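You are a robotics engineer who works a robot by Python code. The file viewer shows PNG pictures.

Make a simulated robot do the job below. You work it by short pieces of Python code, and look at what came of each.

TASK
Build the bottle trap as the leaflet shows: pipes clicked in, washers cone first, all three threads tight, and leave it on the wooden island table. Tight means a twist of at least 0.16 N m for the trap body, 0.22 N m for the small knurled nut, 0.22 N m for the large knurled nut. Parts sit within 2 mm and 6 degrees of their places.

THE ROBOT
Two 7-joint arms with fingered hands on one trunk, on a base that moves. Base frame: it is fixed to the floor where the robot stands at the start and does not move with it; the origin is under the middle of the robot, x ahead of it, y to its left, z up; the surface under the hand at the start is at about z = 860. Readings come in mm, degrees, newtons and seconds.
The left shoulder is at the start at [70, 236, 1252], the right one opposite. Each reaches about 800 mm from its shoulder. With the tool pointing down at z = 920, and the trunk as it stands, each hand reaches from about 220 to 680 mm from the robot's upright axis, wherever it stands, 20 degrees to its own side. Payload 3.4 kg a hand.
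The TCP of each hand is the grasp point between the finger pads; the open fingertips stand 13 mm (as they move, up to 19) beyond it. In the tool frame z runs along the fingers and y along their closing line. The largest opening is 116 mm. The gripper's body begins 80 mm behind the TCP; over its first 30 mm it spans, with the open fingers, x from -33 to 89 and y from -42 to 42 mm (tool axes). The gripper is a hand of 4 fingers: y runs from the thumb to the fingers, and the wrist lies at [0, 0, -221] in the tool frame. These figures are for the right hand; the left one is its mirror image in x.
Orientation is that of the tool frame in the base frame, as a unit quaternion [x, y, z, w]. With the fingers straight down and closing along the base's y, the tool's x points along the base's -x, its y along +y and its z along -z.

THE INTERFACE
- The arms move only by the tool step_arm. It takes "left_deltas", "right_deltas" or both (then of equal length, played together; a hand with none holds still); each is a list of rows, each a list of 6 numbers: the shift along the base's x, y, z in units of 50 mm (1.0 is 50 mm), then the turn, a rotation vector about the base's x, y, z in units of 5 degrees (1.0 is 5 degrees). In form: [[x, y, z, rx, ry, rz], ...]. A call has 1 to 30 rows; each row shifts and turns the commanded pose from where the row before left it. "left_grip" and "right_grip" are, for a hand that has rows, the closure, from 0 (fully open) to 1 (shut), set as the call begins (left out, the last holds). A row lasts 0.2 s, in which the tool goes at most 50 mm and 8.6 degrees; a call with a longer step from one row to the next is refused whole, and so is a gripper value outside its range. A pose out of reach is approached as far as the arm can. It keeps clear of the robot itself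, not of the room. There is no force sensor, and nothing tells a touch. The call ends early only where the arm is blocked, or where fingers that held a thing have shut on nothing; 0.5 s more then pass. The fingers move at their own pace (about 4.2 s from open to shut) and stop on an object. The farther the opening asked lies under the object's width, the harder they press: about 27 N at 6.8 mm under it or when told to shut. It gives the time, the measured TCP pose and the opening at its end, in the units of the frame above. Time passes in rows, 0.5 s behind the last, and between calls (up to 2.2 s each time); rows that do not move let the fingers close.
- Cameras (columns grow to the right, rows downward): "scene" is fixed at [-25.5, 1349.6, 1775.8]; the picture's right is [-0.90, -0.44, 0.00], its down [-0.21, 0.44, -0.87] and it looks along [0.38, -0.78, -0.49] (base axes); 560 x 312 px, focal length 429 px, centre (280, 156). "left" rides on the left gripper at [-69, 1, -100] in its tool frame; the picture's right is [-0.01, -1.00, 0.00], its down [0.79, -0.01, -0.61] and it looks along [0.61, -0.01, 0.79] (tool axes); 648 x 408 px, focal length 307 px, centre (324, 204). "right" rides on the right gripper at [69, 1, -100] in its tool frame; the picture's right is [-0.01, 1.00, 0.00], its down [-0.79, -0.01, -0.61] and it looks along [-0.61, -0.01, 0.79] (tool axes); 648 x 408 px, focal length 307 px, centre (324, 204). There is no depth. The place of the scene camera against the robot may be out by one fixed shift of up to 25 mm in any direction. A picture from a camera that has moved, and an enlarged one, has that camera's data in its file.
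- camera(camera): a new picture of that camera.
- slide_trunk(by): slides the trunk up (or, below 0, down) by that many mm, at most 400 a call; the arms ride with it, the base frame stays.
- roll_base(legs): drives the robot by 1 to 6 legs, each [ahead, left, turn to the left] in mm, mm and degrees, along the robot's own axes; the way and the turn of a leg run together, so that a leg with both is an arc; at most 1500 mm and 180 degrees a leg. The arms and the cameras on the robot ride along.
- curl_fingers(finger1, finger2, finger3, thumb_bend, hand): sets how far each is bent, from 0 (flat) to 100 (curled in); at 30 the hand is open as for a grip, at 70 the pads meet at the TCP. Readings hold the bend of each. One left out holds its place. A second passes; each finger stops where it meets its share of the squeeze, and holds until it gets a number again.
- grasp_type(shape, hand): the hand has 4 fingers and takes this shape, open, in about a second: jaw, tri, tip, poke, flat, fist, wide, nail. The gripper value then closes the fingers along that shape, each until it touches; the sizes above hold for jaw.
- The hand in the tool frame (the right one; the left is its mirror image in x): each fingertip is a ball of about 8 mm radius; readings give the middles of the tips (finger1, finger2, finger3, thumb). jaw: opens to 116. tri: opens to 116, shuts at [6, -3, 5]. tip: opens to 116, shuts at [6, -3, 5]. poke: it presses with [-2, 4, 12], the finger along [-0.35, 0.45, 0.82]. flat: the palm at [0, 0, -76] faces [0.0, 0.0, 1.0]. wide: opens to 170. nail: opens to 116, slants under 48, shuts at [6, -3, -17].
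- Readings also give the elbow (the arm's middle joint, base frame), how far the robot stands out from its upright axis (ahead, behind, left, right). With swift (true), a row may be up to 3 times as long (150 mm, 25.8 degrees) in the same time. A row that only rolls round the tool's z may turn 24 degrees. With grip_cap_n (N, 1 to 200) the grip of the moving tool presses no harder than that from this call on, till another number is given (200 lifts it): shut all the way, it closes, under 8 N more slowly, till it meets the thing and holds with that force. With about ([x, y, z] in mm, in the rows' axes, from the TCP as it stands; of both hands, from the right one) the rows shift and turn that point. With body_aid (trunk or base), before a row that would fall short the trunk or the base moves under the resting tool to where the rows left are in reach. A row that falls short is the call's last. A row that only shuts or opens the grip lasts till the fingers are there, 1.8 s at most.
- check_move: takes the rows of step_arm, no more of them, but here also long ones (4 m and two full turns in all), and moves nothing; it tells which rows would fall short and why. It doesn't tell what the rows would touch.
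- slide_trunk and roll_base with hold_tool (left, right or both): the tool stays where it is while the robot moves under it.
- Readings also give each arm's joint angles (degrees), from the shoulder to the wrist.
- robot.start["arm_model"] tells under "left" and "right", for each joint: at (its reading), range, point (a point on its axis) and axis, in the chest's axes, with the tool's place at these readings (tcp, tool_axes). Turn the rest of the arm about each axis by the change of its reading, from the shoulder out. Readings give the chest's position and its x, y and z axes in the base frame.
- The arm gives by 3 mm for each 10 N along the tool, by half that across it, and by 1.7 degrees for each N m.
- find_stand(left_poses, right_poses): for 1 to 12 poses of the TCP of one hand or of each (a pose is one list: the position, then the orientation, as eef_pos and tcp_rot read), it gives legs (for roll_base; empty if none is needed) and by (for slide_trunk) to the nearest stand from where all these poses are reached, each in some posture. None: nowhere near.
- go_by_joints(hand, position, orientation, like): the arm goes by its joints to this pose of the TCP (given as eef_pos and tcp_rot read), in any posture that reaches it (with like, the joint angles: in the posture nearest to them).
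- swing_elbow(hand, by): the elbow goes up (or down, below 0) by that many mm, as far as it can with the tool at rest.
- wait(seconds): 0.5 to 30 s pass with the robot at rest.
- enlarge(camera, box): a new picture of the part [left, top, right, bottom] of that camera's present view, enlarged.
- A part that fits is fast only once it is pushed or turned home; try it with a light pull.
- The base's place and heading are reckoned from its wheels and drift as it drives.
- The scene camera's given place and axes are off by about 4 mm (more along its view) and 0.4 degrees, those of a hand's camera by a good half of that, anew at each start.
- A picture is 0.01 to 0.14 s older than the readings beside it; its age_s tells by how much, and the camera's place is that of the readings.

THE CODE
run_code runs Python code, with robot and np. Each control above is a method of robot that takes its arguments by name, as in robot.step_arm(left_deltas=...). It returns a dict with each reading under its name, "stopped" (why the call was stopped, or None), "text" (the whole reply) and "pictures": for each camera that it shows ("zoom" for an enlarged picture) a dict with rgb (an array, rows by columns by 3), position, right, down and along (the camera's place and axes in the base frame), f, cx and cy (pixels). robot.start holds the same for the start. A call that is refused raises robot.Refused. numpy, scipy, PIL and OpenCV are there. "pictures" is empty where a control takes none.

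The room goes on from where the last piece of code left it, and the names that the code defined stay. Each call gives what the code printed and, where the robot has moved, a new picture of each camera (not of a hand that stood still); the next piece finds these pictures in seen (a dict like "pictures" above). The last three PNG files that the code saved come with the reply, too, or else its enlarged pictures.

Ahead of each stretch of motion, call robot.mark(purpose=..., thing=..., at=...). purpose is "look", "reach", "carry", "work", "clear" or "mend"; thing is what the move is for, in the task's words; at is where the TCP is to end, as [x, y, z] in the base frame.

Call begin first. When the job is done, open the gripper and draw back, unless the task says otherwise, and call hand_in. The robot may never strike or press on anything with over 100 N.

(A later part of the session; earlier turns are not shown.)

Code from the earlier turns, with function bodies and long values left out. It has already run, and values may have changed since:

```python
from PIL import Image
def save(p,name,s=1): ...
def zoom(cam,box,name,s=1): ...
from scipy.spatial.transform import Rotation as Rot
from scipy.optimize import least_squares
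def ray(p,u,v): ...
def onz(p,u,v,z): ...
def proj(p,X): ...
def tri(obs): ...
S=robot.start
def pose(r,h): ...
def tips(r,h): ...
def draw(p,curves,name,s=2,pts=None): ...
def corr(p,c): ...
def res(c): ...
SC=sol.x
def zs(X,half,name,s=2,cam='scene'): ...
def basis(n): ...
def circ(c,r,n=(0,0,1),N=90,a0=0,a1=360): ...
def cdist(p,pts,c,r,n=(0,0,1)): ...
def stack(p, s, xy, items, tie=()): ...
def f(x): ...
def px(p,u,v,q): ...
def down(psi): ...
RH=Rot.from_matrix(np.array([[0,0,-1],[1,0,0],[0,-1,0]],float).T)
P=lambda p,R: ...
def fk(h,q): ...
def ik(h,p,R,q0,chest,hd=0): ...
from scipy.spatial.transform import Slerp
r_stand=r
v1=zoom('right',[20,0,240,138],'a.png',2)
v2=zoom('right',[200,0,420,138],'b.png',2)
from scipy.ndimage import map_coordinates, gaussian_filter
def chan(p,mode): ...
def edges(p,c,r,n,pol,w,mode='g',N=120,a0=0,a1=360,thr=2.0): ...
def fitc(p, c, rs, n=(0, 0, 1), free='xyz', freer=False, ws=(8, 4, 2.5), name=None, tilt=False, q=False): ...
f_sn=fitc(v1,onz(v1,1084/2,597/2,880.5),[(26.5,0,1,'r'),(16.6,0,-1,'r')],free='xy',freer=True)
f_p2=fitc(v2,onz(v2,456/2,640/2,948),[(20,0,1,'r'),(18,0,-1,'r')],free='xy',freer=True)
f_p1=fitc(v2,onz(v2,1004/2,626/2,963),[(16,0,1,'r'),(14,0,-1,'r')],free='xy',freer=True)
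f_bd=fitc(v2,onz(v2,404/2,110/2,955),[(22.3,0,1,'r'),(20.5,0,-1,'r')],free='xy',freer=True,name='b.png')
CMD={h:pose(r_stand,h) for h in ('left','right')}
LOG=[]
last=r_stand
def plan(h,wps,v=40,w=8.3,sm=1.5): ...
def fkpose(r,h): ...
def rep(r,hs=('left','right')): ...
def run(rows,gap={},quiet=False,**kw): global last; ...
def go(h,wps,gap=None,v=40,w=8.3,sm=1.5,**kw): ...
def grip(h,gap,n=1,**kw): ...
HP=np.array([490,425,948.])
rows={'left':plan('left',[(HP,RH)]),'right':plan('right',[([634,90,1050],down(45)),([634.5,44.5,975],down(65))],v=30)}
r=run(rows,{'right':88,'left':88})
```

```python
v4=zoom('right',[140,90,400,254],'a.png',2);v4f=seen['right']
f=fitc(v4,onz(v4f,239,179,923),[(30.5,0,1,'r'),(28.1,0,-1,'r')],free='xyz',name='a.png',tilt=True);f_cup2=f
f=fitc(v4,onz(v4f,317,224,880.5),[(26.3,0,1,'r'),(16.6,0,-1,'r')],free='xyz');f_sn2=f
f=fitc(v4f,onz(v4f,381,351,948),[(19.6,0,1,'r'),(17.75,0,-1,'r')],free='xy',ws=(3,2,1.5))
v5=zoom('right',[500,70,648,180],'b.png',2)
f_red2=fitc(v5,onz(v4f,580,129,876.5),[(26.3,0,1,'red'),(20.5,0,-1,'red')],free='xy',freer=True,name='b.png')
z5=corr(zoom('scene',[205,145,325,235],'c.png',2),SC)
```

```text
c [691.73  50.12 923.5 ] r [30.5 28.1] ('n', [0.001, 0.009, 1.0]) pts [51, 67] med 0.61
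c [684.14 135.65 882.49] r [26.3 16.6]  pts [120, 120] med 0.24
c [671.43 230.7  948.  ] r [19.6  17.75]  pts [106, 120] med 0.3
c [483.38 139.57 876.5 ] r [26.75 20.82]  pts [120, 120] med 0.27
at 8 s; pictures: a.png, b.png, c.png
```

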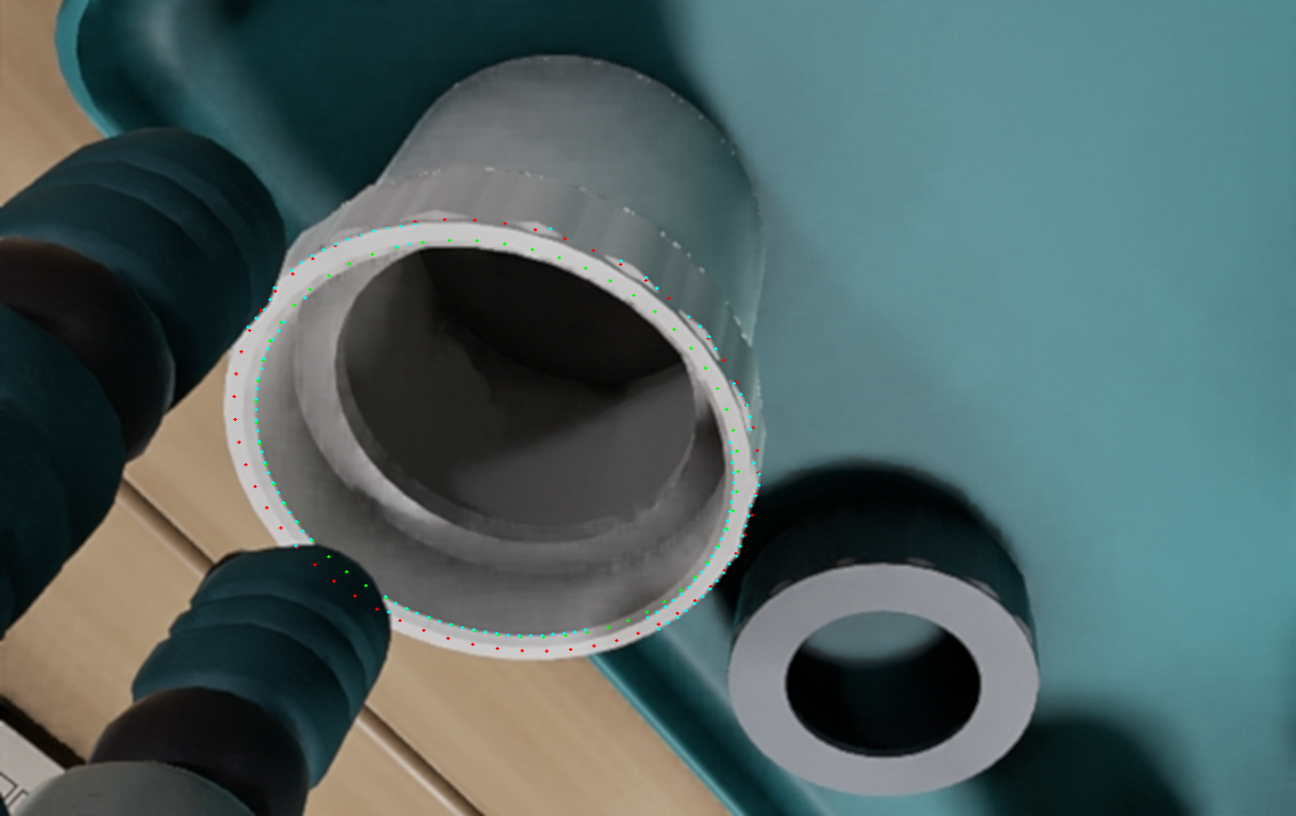

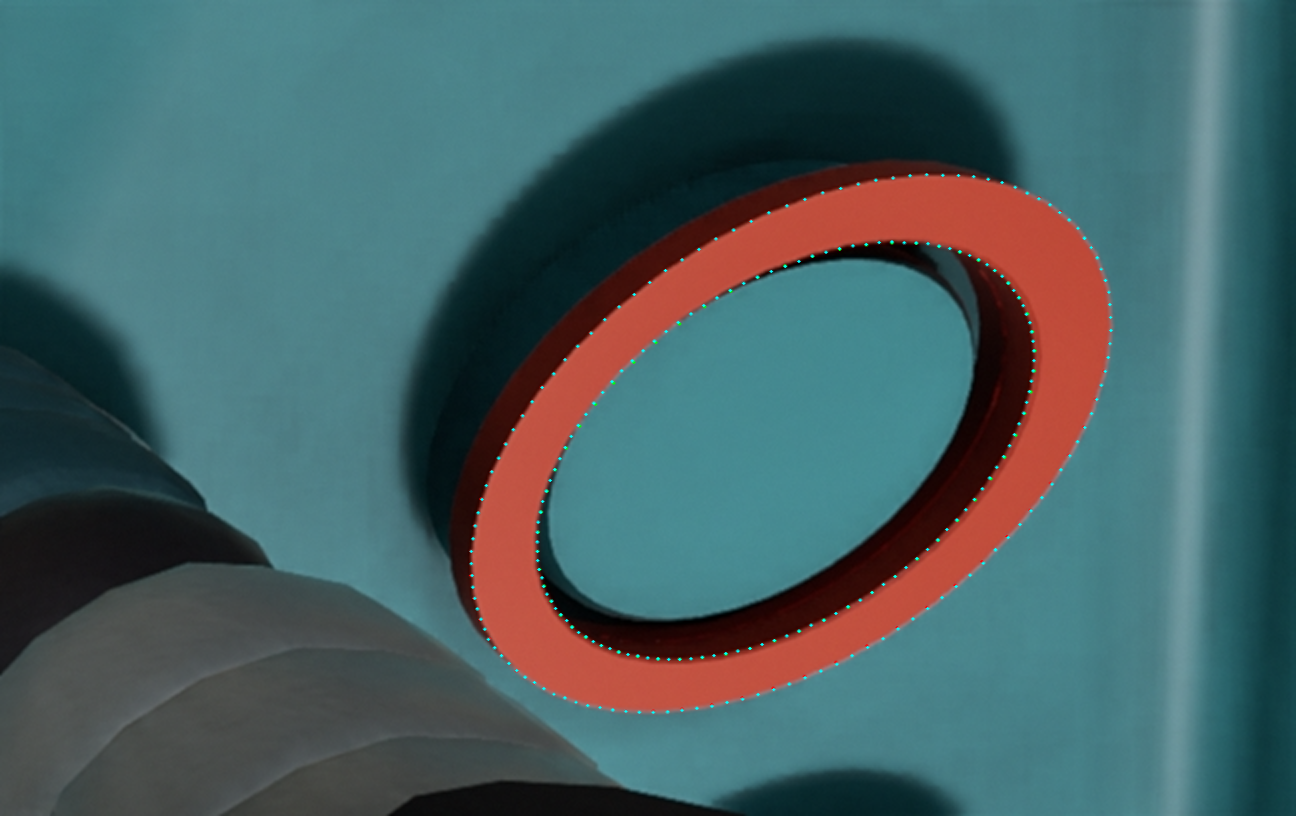

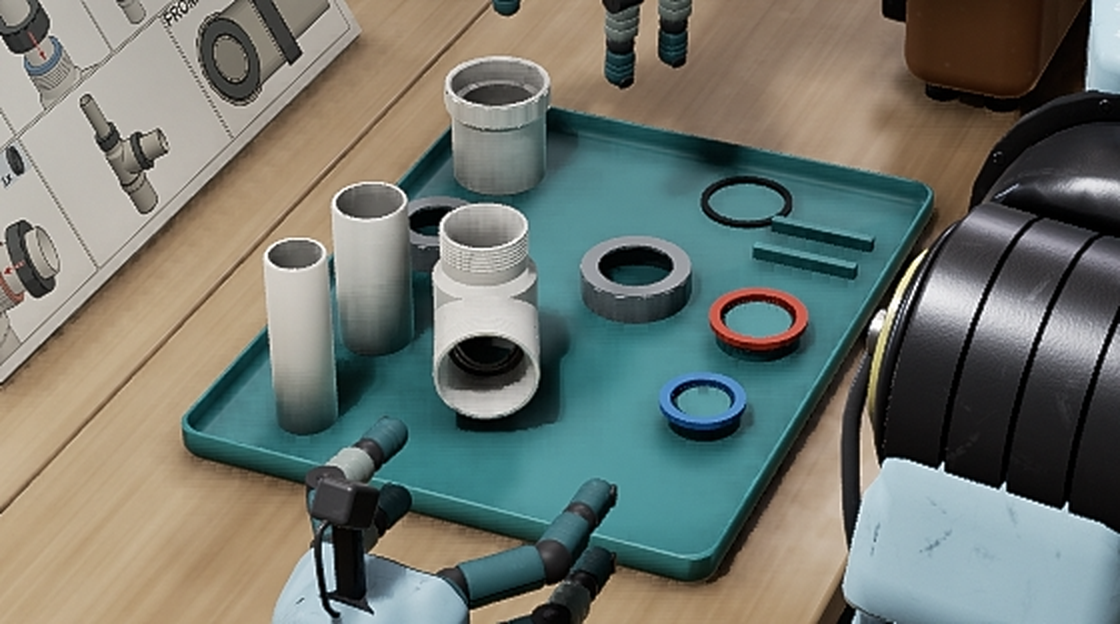

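```python
f_cup2=fitc(v4,[693,50,925],[(30.5,0,1,'r'),(28.1,0,-1,'r')],free='xyz',ws=(5,4,2.5),name='a.png')
l1=zoom('left',[15,30,265,187],'b.png',2); l2=zoom('left',[230,65,380,159],'c.png',2)
r=last
for h,pp in (('right',v4),('left',l1)):
    p,R=pose(r,h);print(R.inv().apply(pp['position']-p),[R.inv().apply(pp[k]).round(4).tolist() for k in ('right','down','along')])
for rr in (S,r_stand,r):
    for h in ('left','right'):
        a,b=fkpose(rr,h);p,R=pose(rr,h);print(h,a-p,np.degrees((b*R.inv()).as_rotvec()))
print(robot.camera(camera='right')['text'][:600])
Image.open('a.png').save('a.png')
```

```text
c [691.95  49.52 925.68] r [30.5 28.1]  pts [102, 97] med 0.45
[  67.5     1.05 -101.46] [[-0.0086, 1.0, -0.0013], [-0.795, -0.0076, -0.6066], [-0.6065, -0.0042, 0.7951]]
[ -67.8     0.33 -101.27] [[-0.0079, -0.9999, -0.0032], [0.7957, -0.0043, -0.6057], [0.6057, -0.0074, 0.7956]]
left [-3.16 -1.84  0.76] [ 0.06 -0.   -0.01]
right [-1.75 -1.46  0.3 ] [ 0.07 -0.19  0.04]
left [-3.36 -2.13  2.25] [-0.07 -0.05 -0.19]
right [-2.93 -0.46  1.76] [-0.   -0.21  0.01]
left [-3.2  -0.8   0.28] [ 0.07 -0.22 -0.19]
right [-2.99  0.71  2.32] [ 0.05 -0.14  0.08]
taken
at 8 s; pictures: b.png, c.png, a.png
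```

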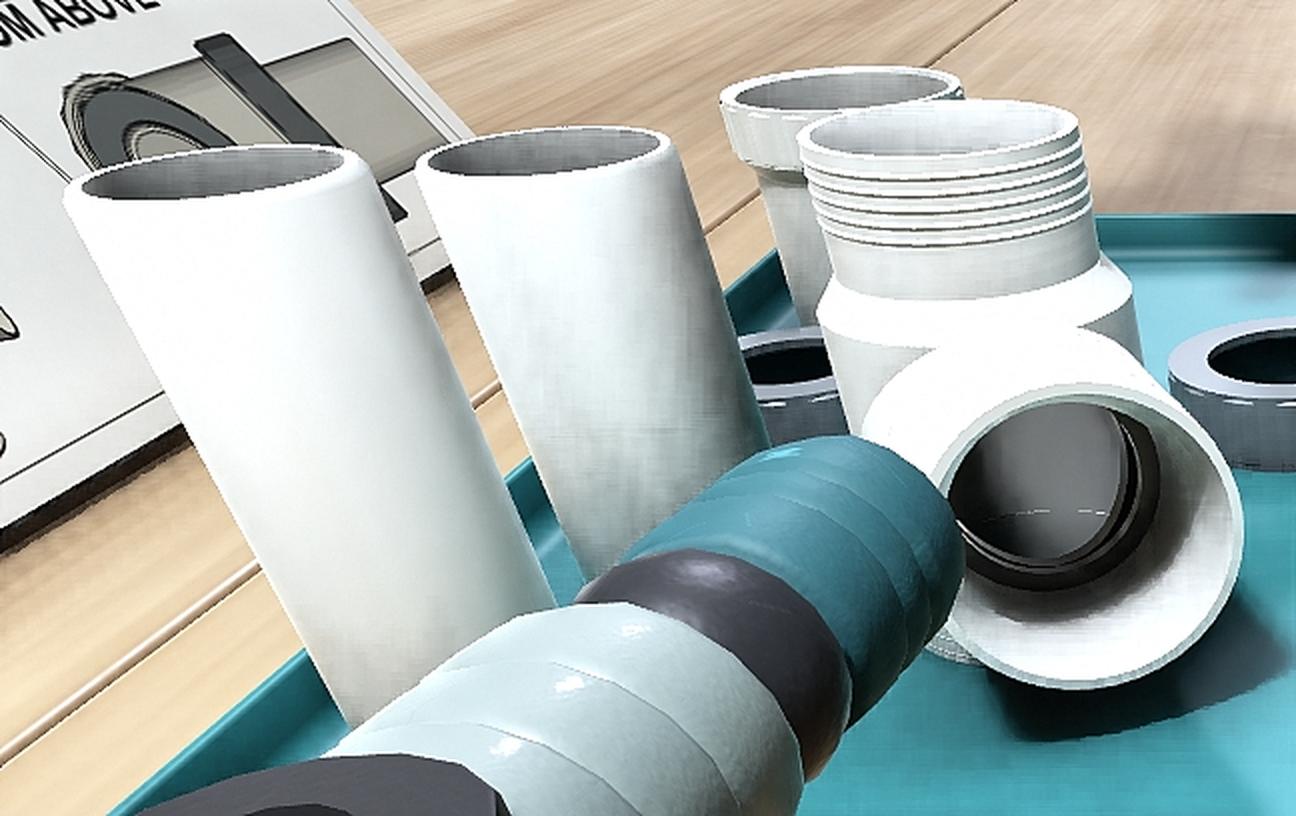

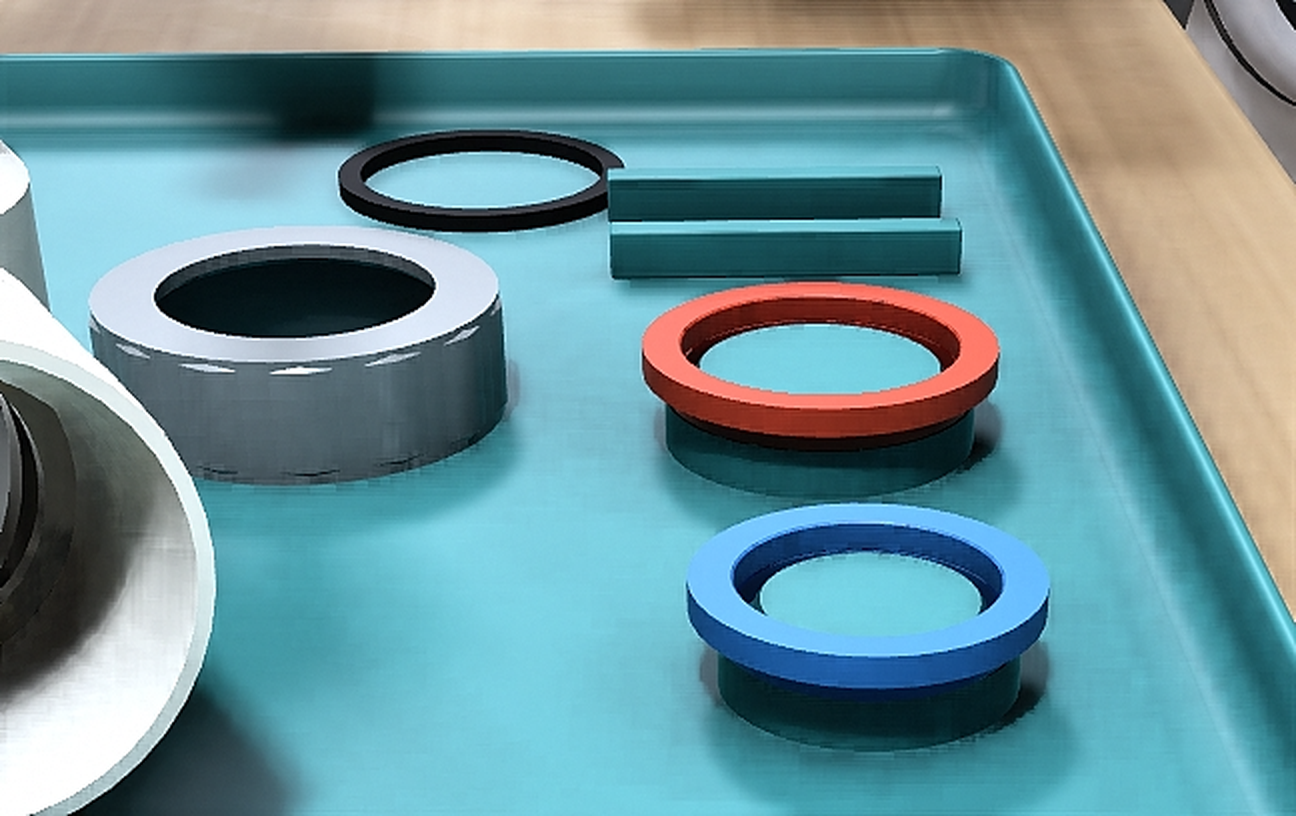

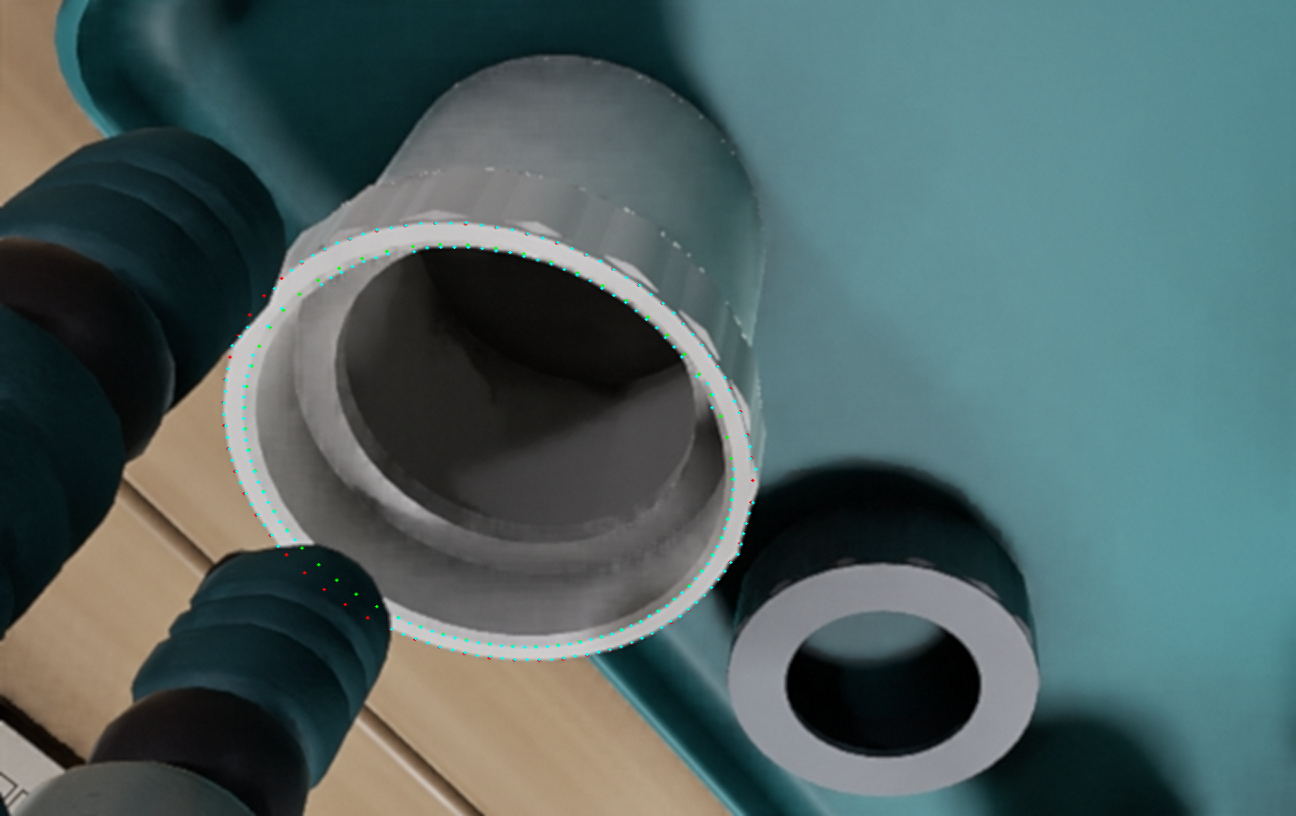

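```python
OBS=[] # (cam,viewid,object,fit)
def ob(cam,vid,name,f): OBS.append((cam,vid,name,f));return f
for n,f in (('sn',f_sn),('p2',f_p2),('p1',f_p1),('bd',f_bd)): ob('right','A',n,f)
for n,f in (('sn',f_sn2),('cup',f_cup2),('red',f_red2)): ob('right','B',n,f)
v6=zoom('right',[340,320,420,370],'a.png',1)
ob('right','B','p2',fitc(v6,[671.4,230.7,948],[(19.6,0,1,'r'),(17.75,0,-1,'r')],free='xy',freer=True,ws=(5,4,3)))
ob('left','B','red',fitc(l2,onz(l2,821/2,345/2,877),[(26.5,0,1,'red',250,470),(20.6,0,-1,'r')],free='xy',freer=True,ws=(4,3,2),name='a.png'))
ob('left','B','blue',fitc(l2,onz(l2,868/2,576/2,877),[(22.4,0,1,'blue',20,160),(16.6,0,-1,'blue',200,340),(22.4,0,1,'g',200,340),(16.6,0,-1,'g',20,160)],free='xy',freer=True,ws=(4,3,2),name='b.png'))
ob('left','B','bn',fitc(l2,onz(l2,294/2,290/2,881),[(30.3,0,1,'r'),(20.6,0,-1,'r')],free='xy',freer=True,ws=(4,3,2)))
ob('left','B','p1',fitc(l1,onz(l1,212/2,174/2,964),[(13.8,0,-1,'r')],free='xyz',ws=(5,3,2),name='c.png'))
ob('left','B','p2',fitc(l1,onz(l1,544/2,154/2,949),[(17.8,0,-1,'r')],free='xyz',ws=(5,3,2)))
robot.mark(purpose='reach',thing='cup of the bottle trap',at=[692,50,921])
go('right',[([691.5,50.5,958],down(75)),([691.5,50.5,921.5],None,18)],v=30)
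r=grip('right',0,grip_cap_n=15);print(r['right_fingertips'],r['right_bend'])
```

```text
c [671.47 230.88 948.  ] r [19.77 18.2 ]  pts [119, 120] med 0.26
c [485.33 132.92 877.  ] r [26.83 20.92]  pts [98, 120] med 0.38
c [479.86 214.97 877.  ] r [22.1  15.98 22.6  17.18]  pts [115, 99, 120, 71] med 0.24
c [564.65 123.32 881.  ] r [30.53 20.96]  pts [120, 120] med 0.01
c [665.99 305.73 964.31] r [13.8]  pts [120] med 0.02
c [671.44 225.47 949.39] r [17.8]  pts [120] med 0.03
t 9.4 stopped: None
right pos [690.4  49.3 921.7] err [-1.1 -1.2  0.2] rot err [0.25 0.05 0.05] gap 87.9 q [75, 33, -80, 42, -99, 82, 22]
t 11.7 stopped: None
right pos [690.8  49.4 921.7] err [-0.7 -1.1  0.2] rot err [ 0.23 -0.11  0.05] gap 44.0 q [75, 33, -80, 42, -99, 82, 22]
[[19.2, 29.8, 4.2], [-18.7, 30.3, 4.3], [-19.2, -28.7, 4.2], [19.6, -28.9, 3.9]] [55.0, 55.0, 55.0, 55.0]
at 12 s; pictures: scene, right, left, a.png, b.png, c.png
```

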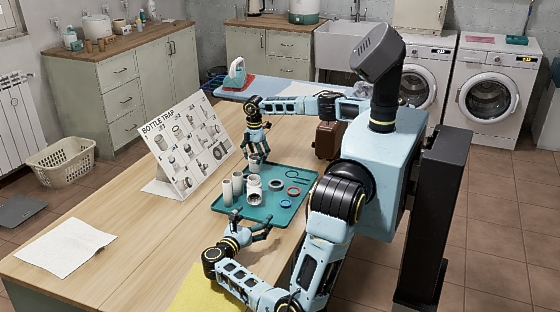

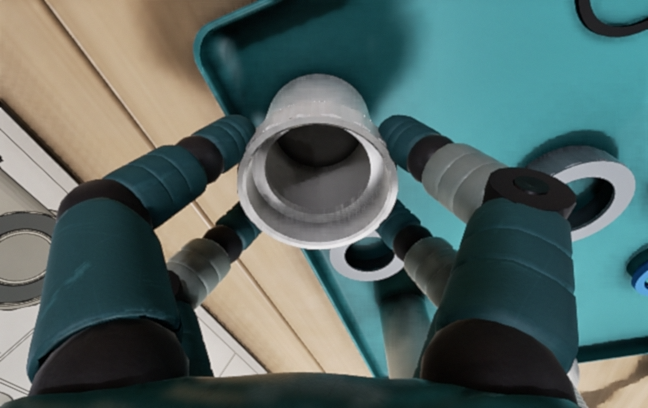

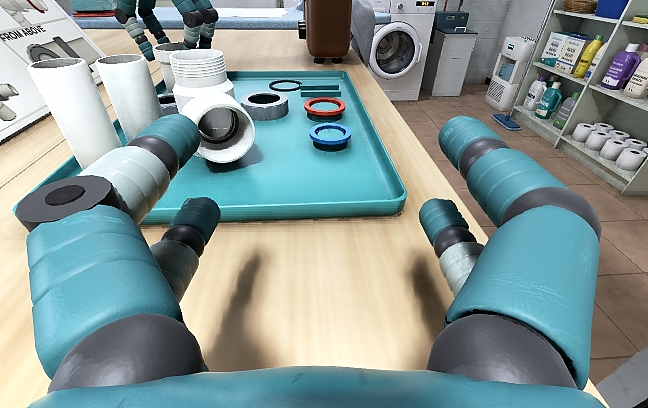

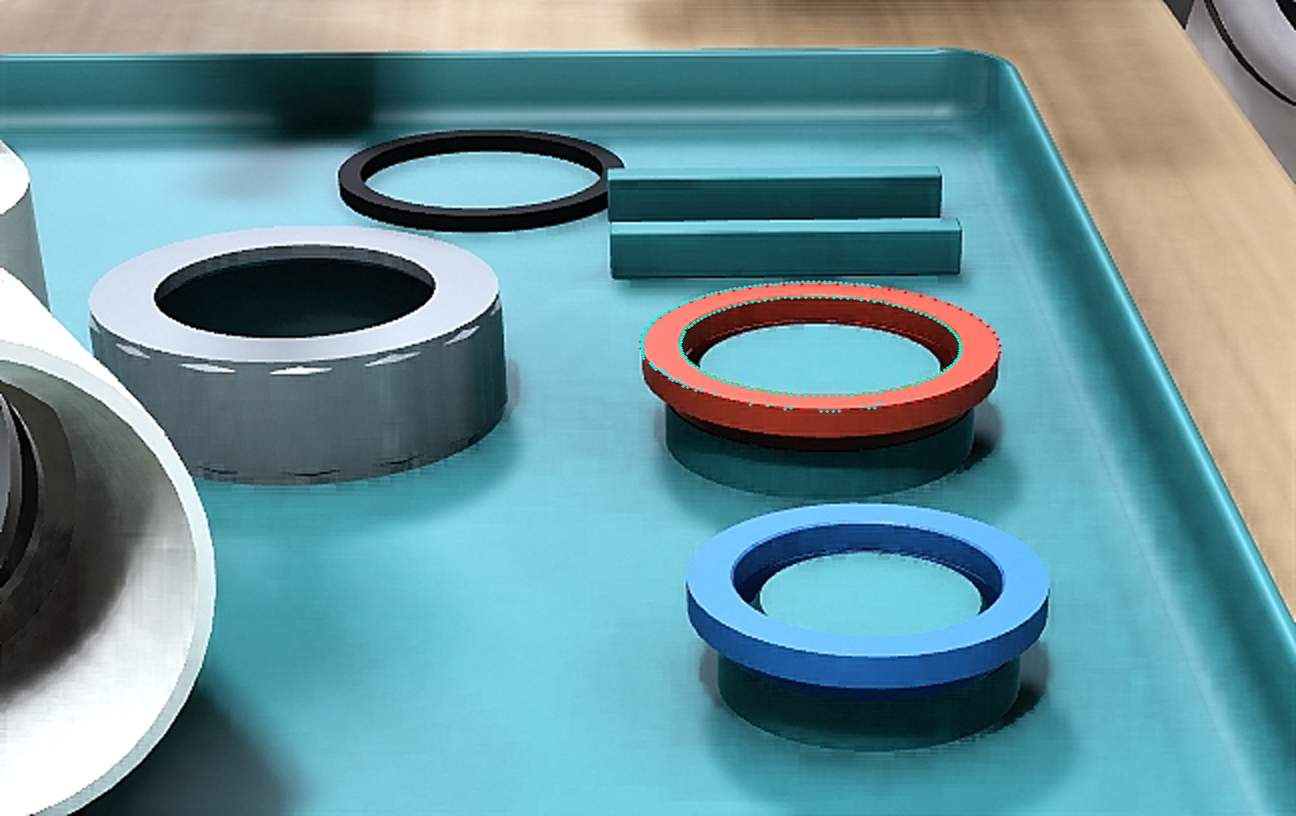

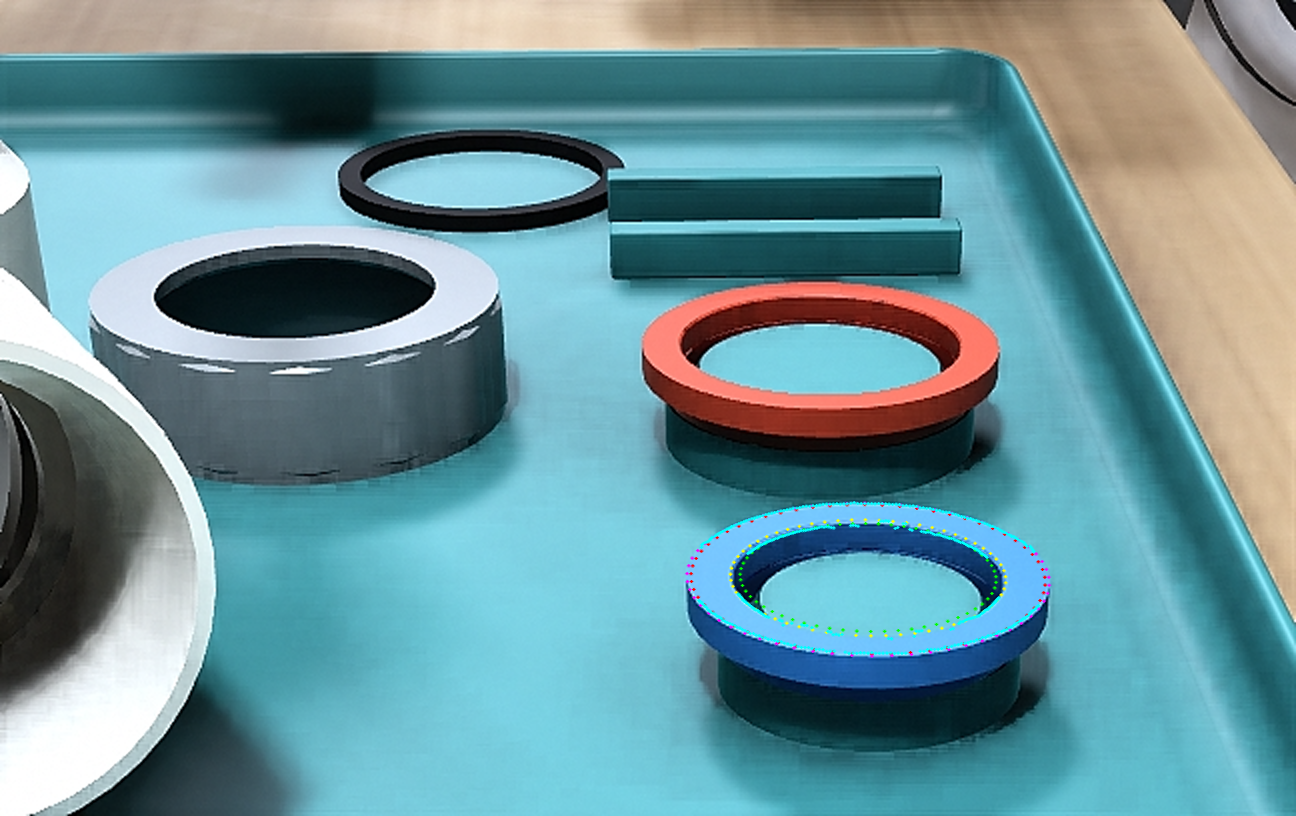

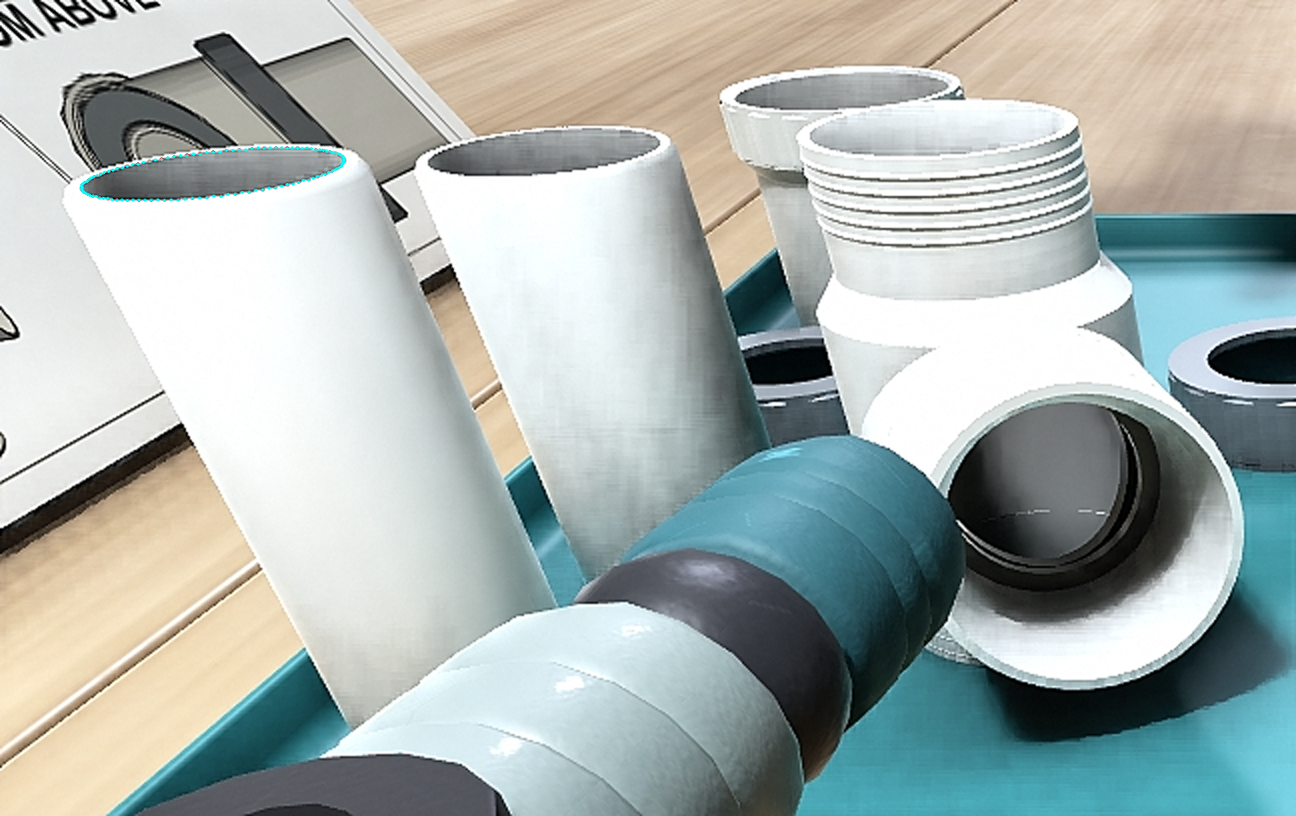

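```python
def stats():
    for h in ('right','left'):
        print(h)
        for cmd,r in LOG:
            p,R=cmd[h];pr,Rr=pose(r,h);a,b=fkpose(r,h);s=f'{r["time"]} read {pr-p} {np.degrees((Rr*R.inv()).as_rotvec())} fk {a-p}'
            if h in r['pictures']:
                c=r['pictures'][h];Rc=Rot.from_matrix(np.array([c['right'],c['down'],c['along']]).T)*MR[h].inv()
                s+=f' cam {c["position"]-Rc.apply(MP[h])-p} {np.degrees((Rc*R.inv()).as_rotvec())}'
            print(s)
MP={'right':np.array([68.6,1.3,-100.2]),'left':np.array([-68.6,1,-100.4])}
MR={'right':Rot.from_matrix(np.array([[-0.009,1,0],[-0.7947,-0.0072,-0.607],[-0.607,-0.0055,0.7947]]).T),'left':Rot.from_matrix(np.array([[-0.0083,-1,-0.003],[0.7942,-0.0047,-0.6077],[0.6077,-0.0075,0.7942]]).T)}
stats()
def intool(p,h):
    q=dict(p);q['position']=MP[h].copy();M=MR[h].as_matrix()
    q['right'],q['down'],q['along']=M[:,0],M[:,1],M[:,2];return q
v7=zoom('right',[170,65,470,254],'a.png',2);t7=intool(v7,'right')
f_cupin=fitc(t7,onz(intool(seen['right'],'right'),318,180,-3)+[-7,0,0],[(30.5,0,1,'r'),(28.1,0,-1,'r')],ws=(20,12,6,3),name='a.png',tilt=True)
```

```text
right
7.7 read [-0.6 -2.5 -0.8] [ 0.25  0.03 -0.16] fk [-3.59 -1.79  1.52]
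9.4 read [-1.1 -1.2  0.2] [0.25 0.05 0.05] fk [-2.8  -1.5   1.96]
11.7 read [-0.7 -1.1  0.2] [ 0.23 -0.11  0.05] fk [-2.77 -1.56  1.9 ]
left
7.7 read [-1.1 -0.6  0.2] [0.23 0.23 0.  ] fk [-4.3  -1.4   0.48]
9.4 read [-1.2 -0.4  0.3] [ 0.17  0.17 -0.17] fk [-4.18 -1.4   1.01]
11.7 read [-1.1 -0.4  0.3] [ 0.17  0.17 -0.17] fk [-4.11 -1.44  0.97]
c [ 0.84 -1.54 -3.68] r [30.5 28.1] ('n', [0.032, 0.016, 0.999]) pts [51, 98] med 0.51
at 12 s; pictures: a.png
```

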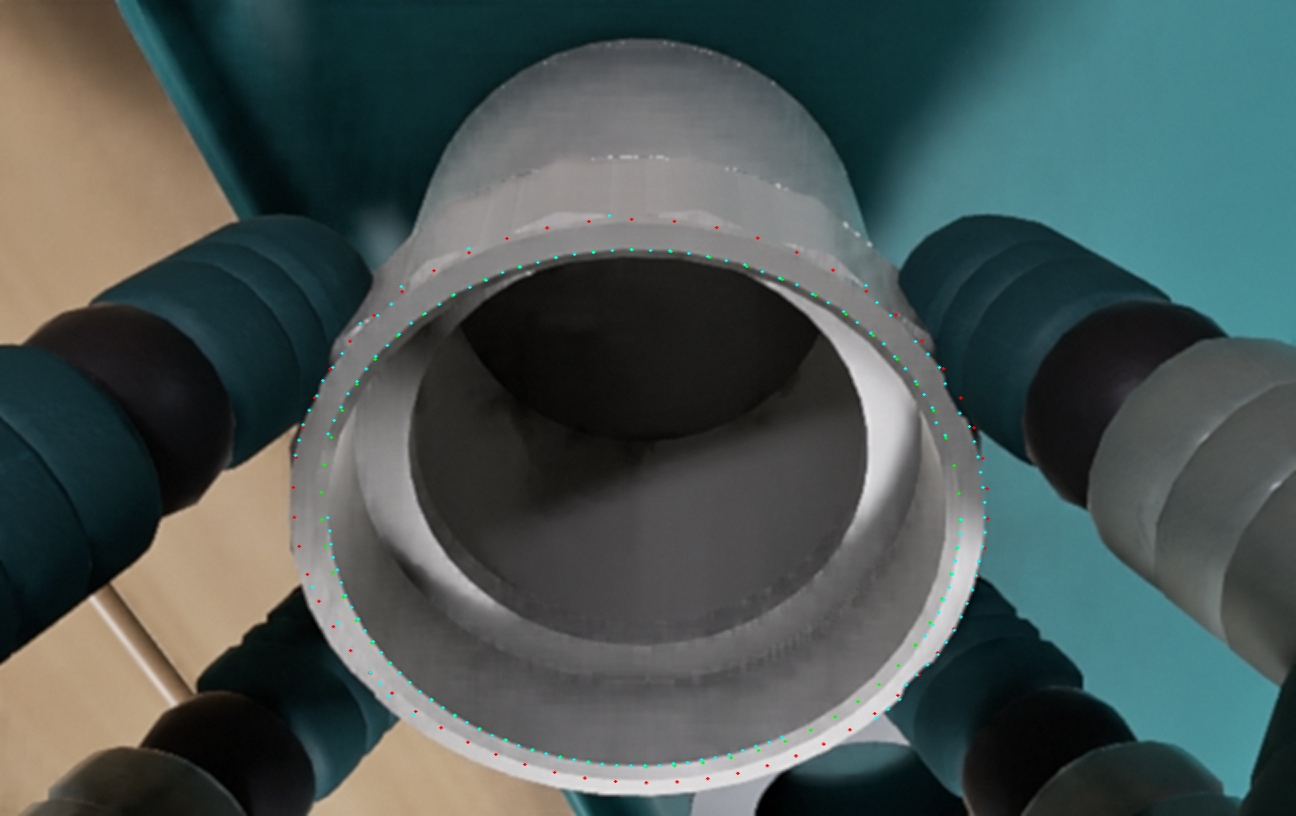

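```python
def ballc(p,c,r=8):
    d=np.array(c)-p['position'];L=np.linalg.norm(d);d/=L
    return circ(np.array(c)-d*r*r/L,r*np.sqrt(1-r*r/L/L),d,30)
f_cupin=fitc(t7,[0,-1.5,-3.7],[(30.5,0,1,'r',140,225),(28.1,0,-1,'r',-60,60),(27.0,1.1,-1,'r',110,250),(26.8,60,1,'r',-60,60)],ws=(8,5,3),tilt=True)
draw(t7,[ballc(t7,c) for c in last['right_fingertips']]+[circ(f_cupin['c'],30.5,f_cupin['n']),circ(f_cupin['c']+60*f_cupin['n'],26.8,f_cupin['n'])],'a.png')
t4=intool(v4f,'right');draw(t4,[ballc(t4,c) for c in LOG[0][1]['right_fingertips']],'b.png')
tl=intool(seen['left'],'left');draw(tl,[ballc(tl,c) for c in last['left_fingertips']],'c.png')
```

```text
c [ 1.35 -1.67 -5.54] r [30.5 28.1 27.  26.8] ('n', [0.015, -0.009, 1.0]) pts [119, 117, 120, 120] med 0.28
at 12 s; pictures: a.png, b.png, c.png
```

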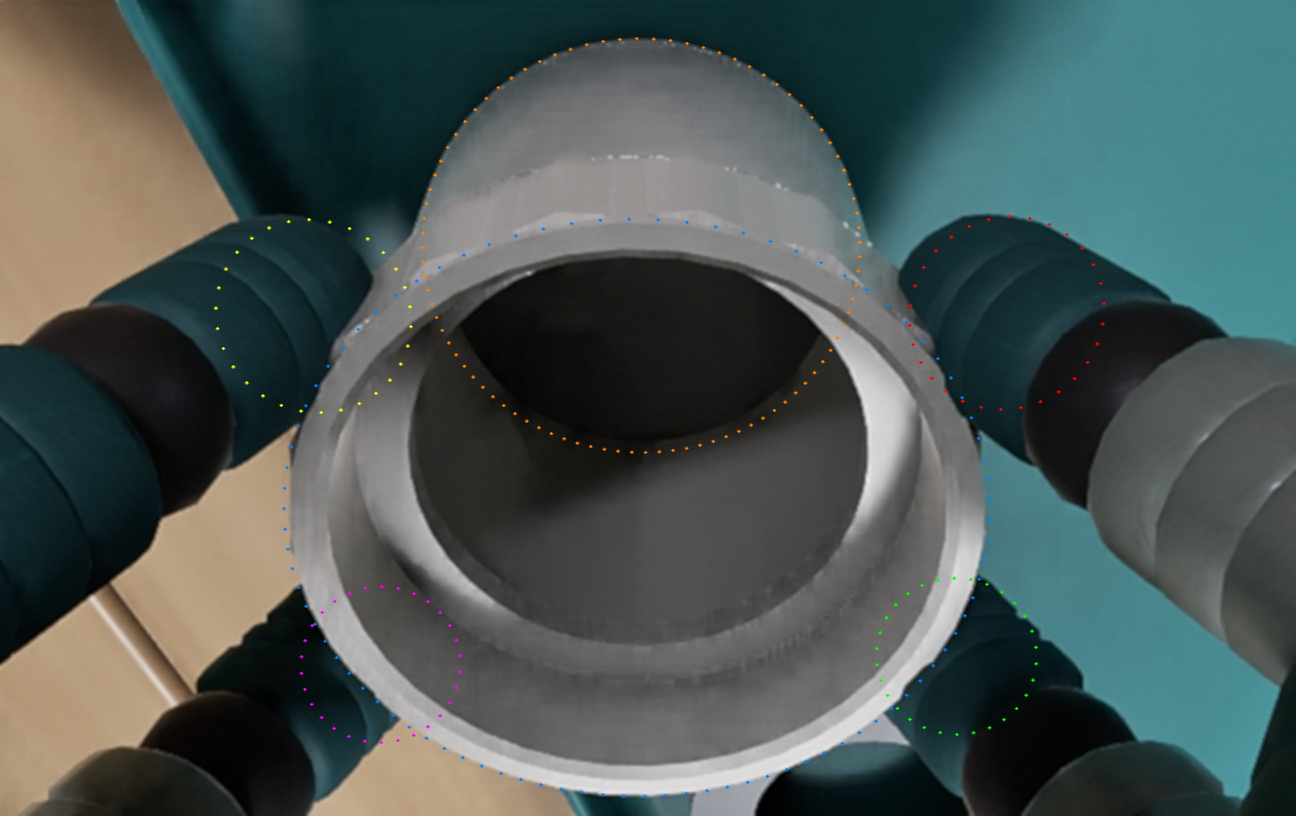

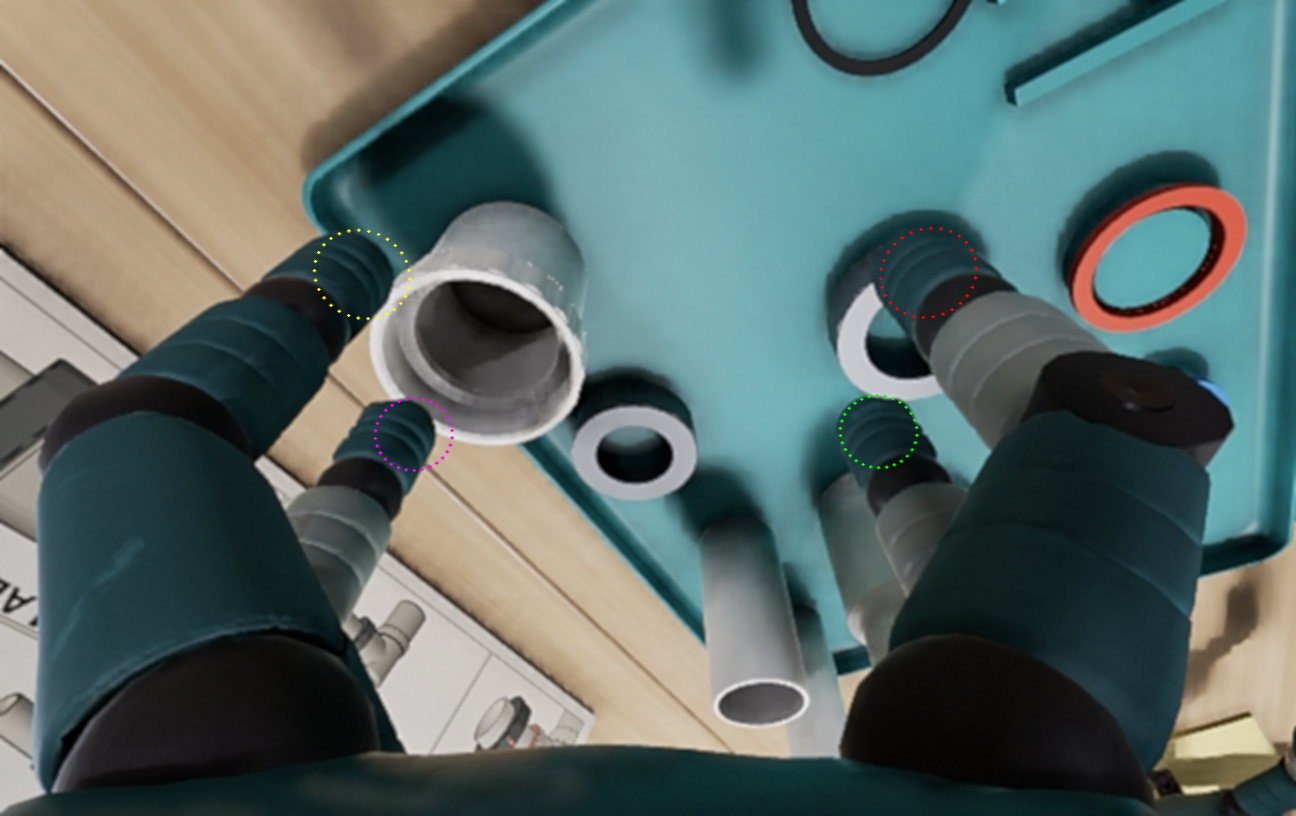

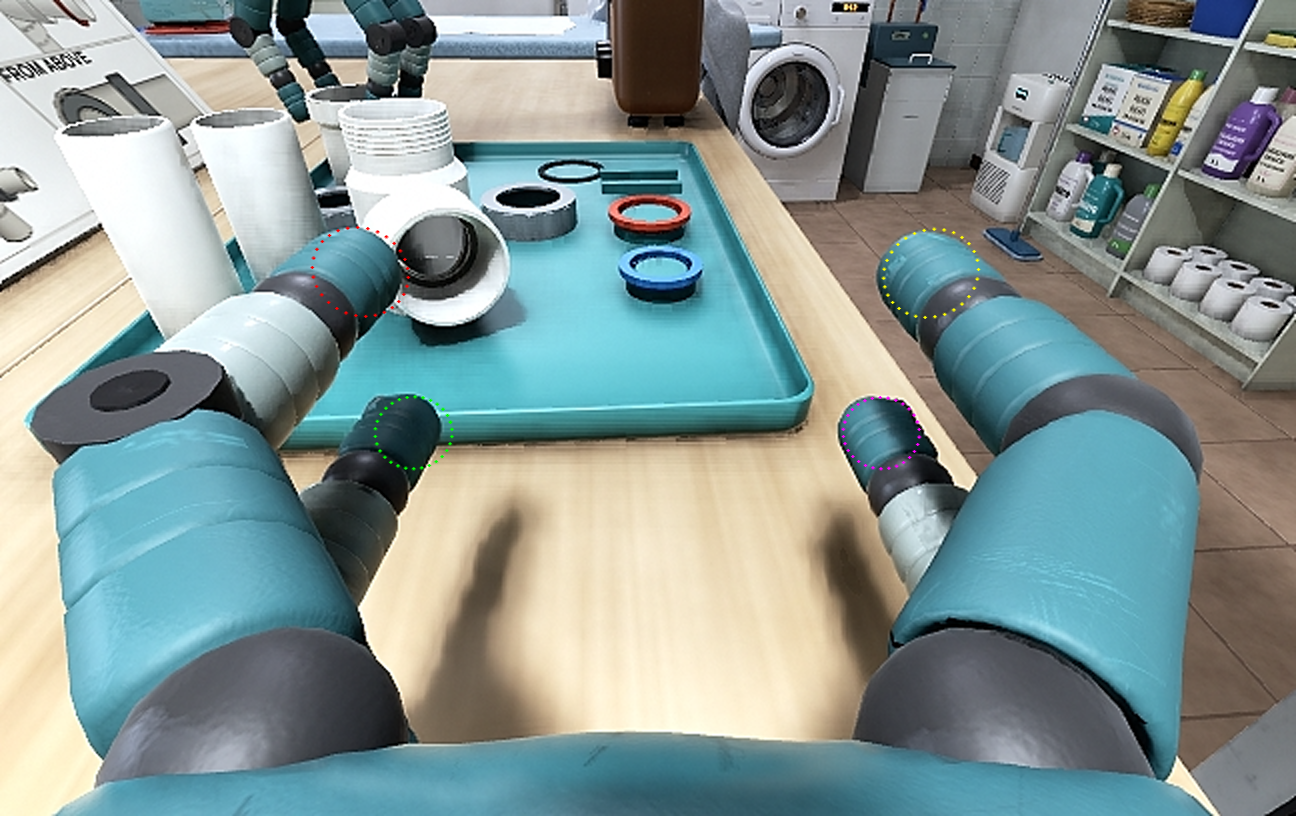

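```python
robot.mark(purpose='carry',thing='cup of the bottle trap',at=[490,422,973])
r=go('right',[([691.5,50.5,950],None,25),([660,110,1050],down(100)),([500,405,1060],down(175)),([489.7,422.2,1040],down(180)),([489.7,422.2,973],None,22)],v=42)
l3=zoom('left',[150,20,500,300],'a.png',2)
v8=zoom('right',[170,65,470,254],'b.png',2)
def zs(X,half,name,s=2):
    u,v=proj(corr(S['pictures']['scene'],SC),X); w=half*560/312
    return corr(zoom('scene',[u-w,v-half,u+w,v+half],name,s),SC)
s3=zs([490,420,960],26,'c.png')
```

```text
t 16.9 stopped: None
right pos [487.1 422.9 975.5] err [-2.6  0.7  2.5] rot err [-0.11  0.34 -0.23] gap 43.7 q [78, 15, -87, 98, -101, 91, -7]
at 17 s; pictures: scene, right, left, a.png, b.png, c.png
```

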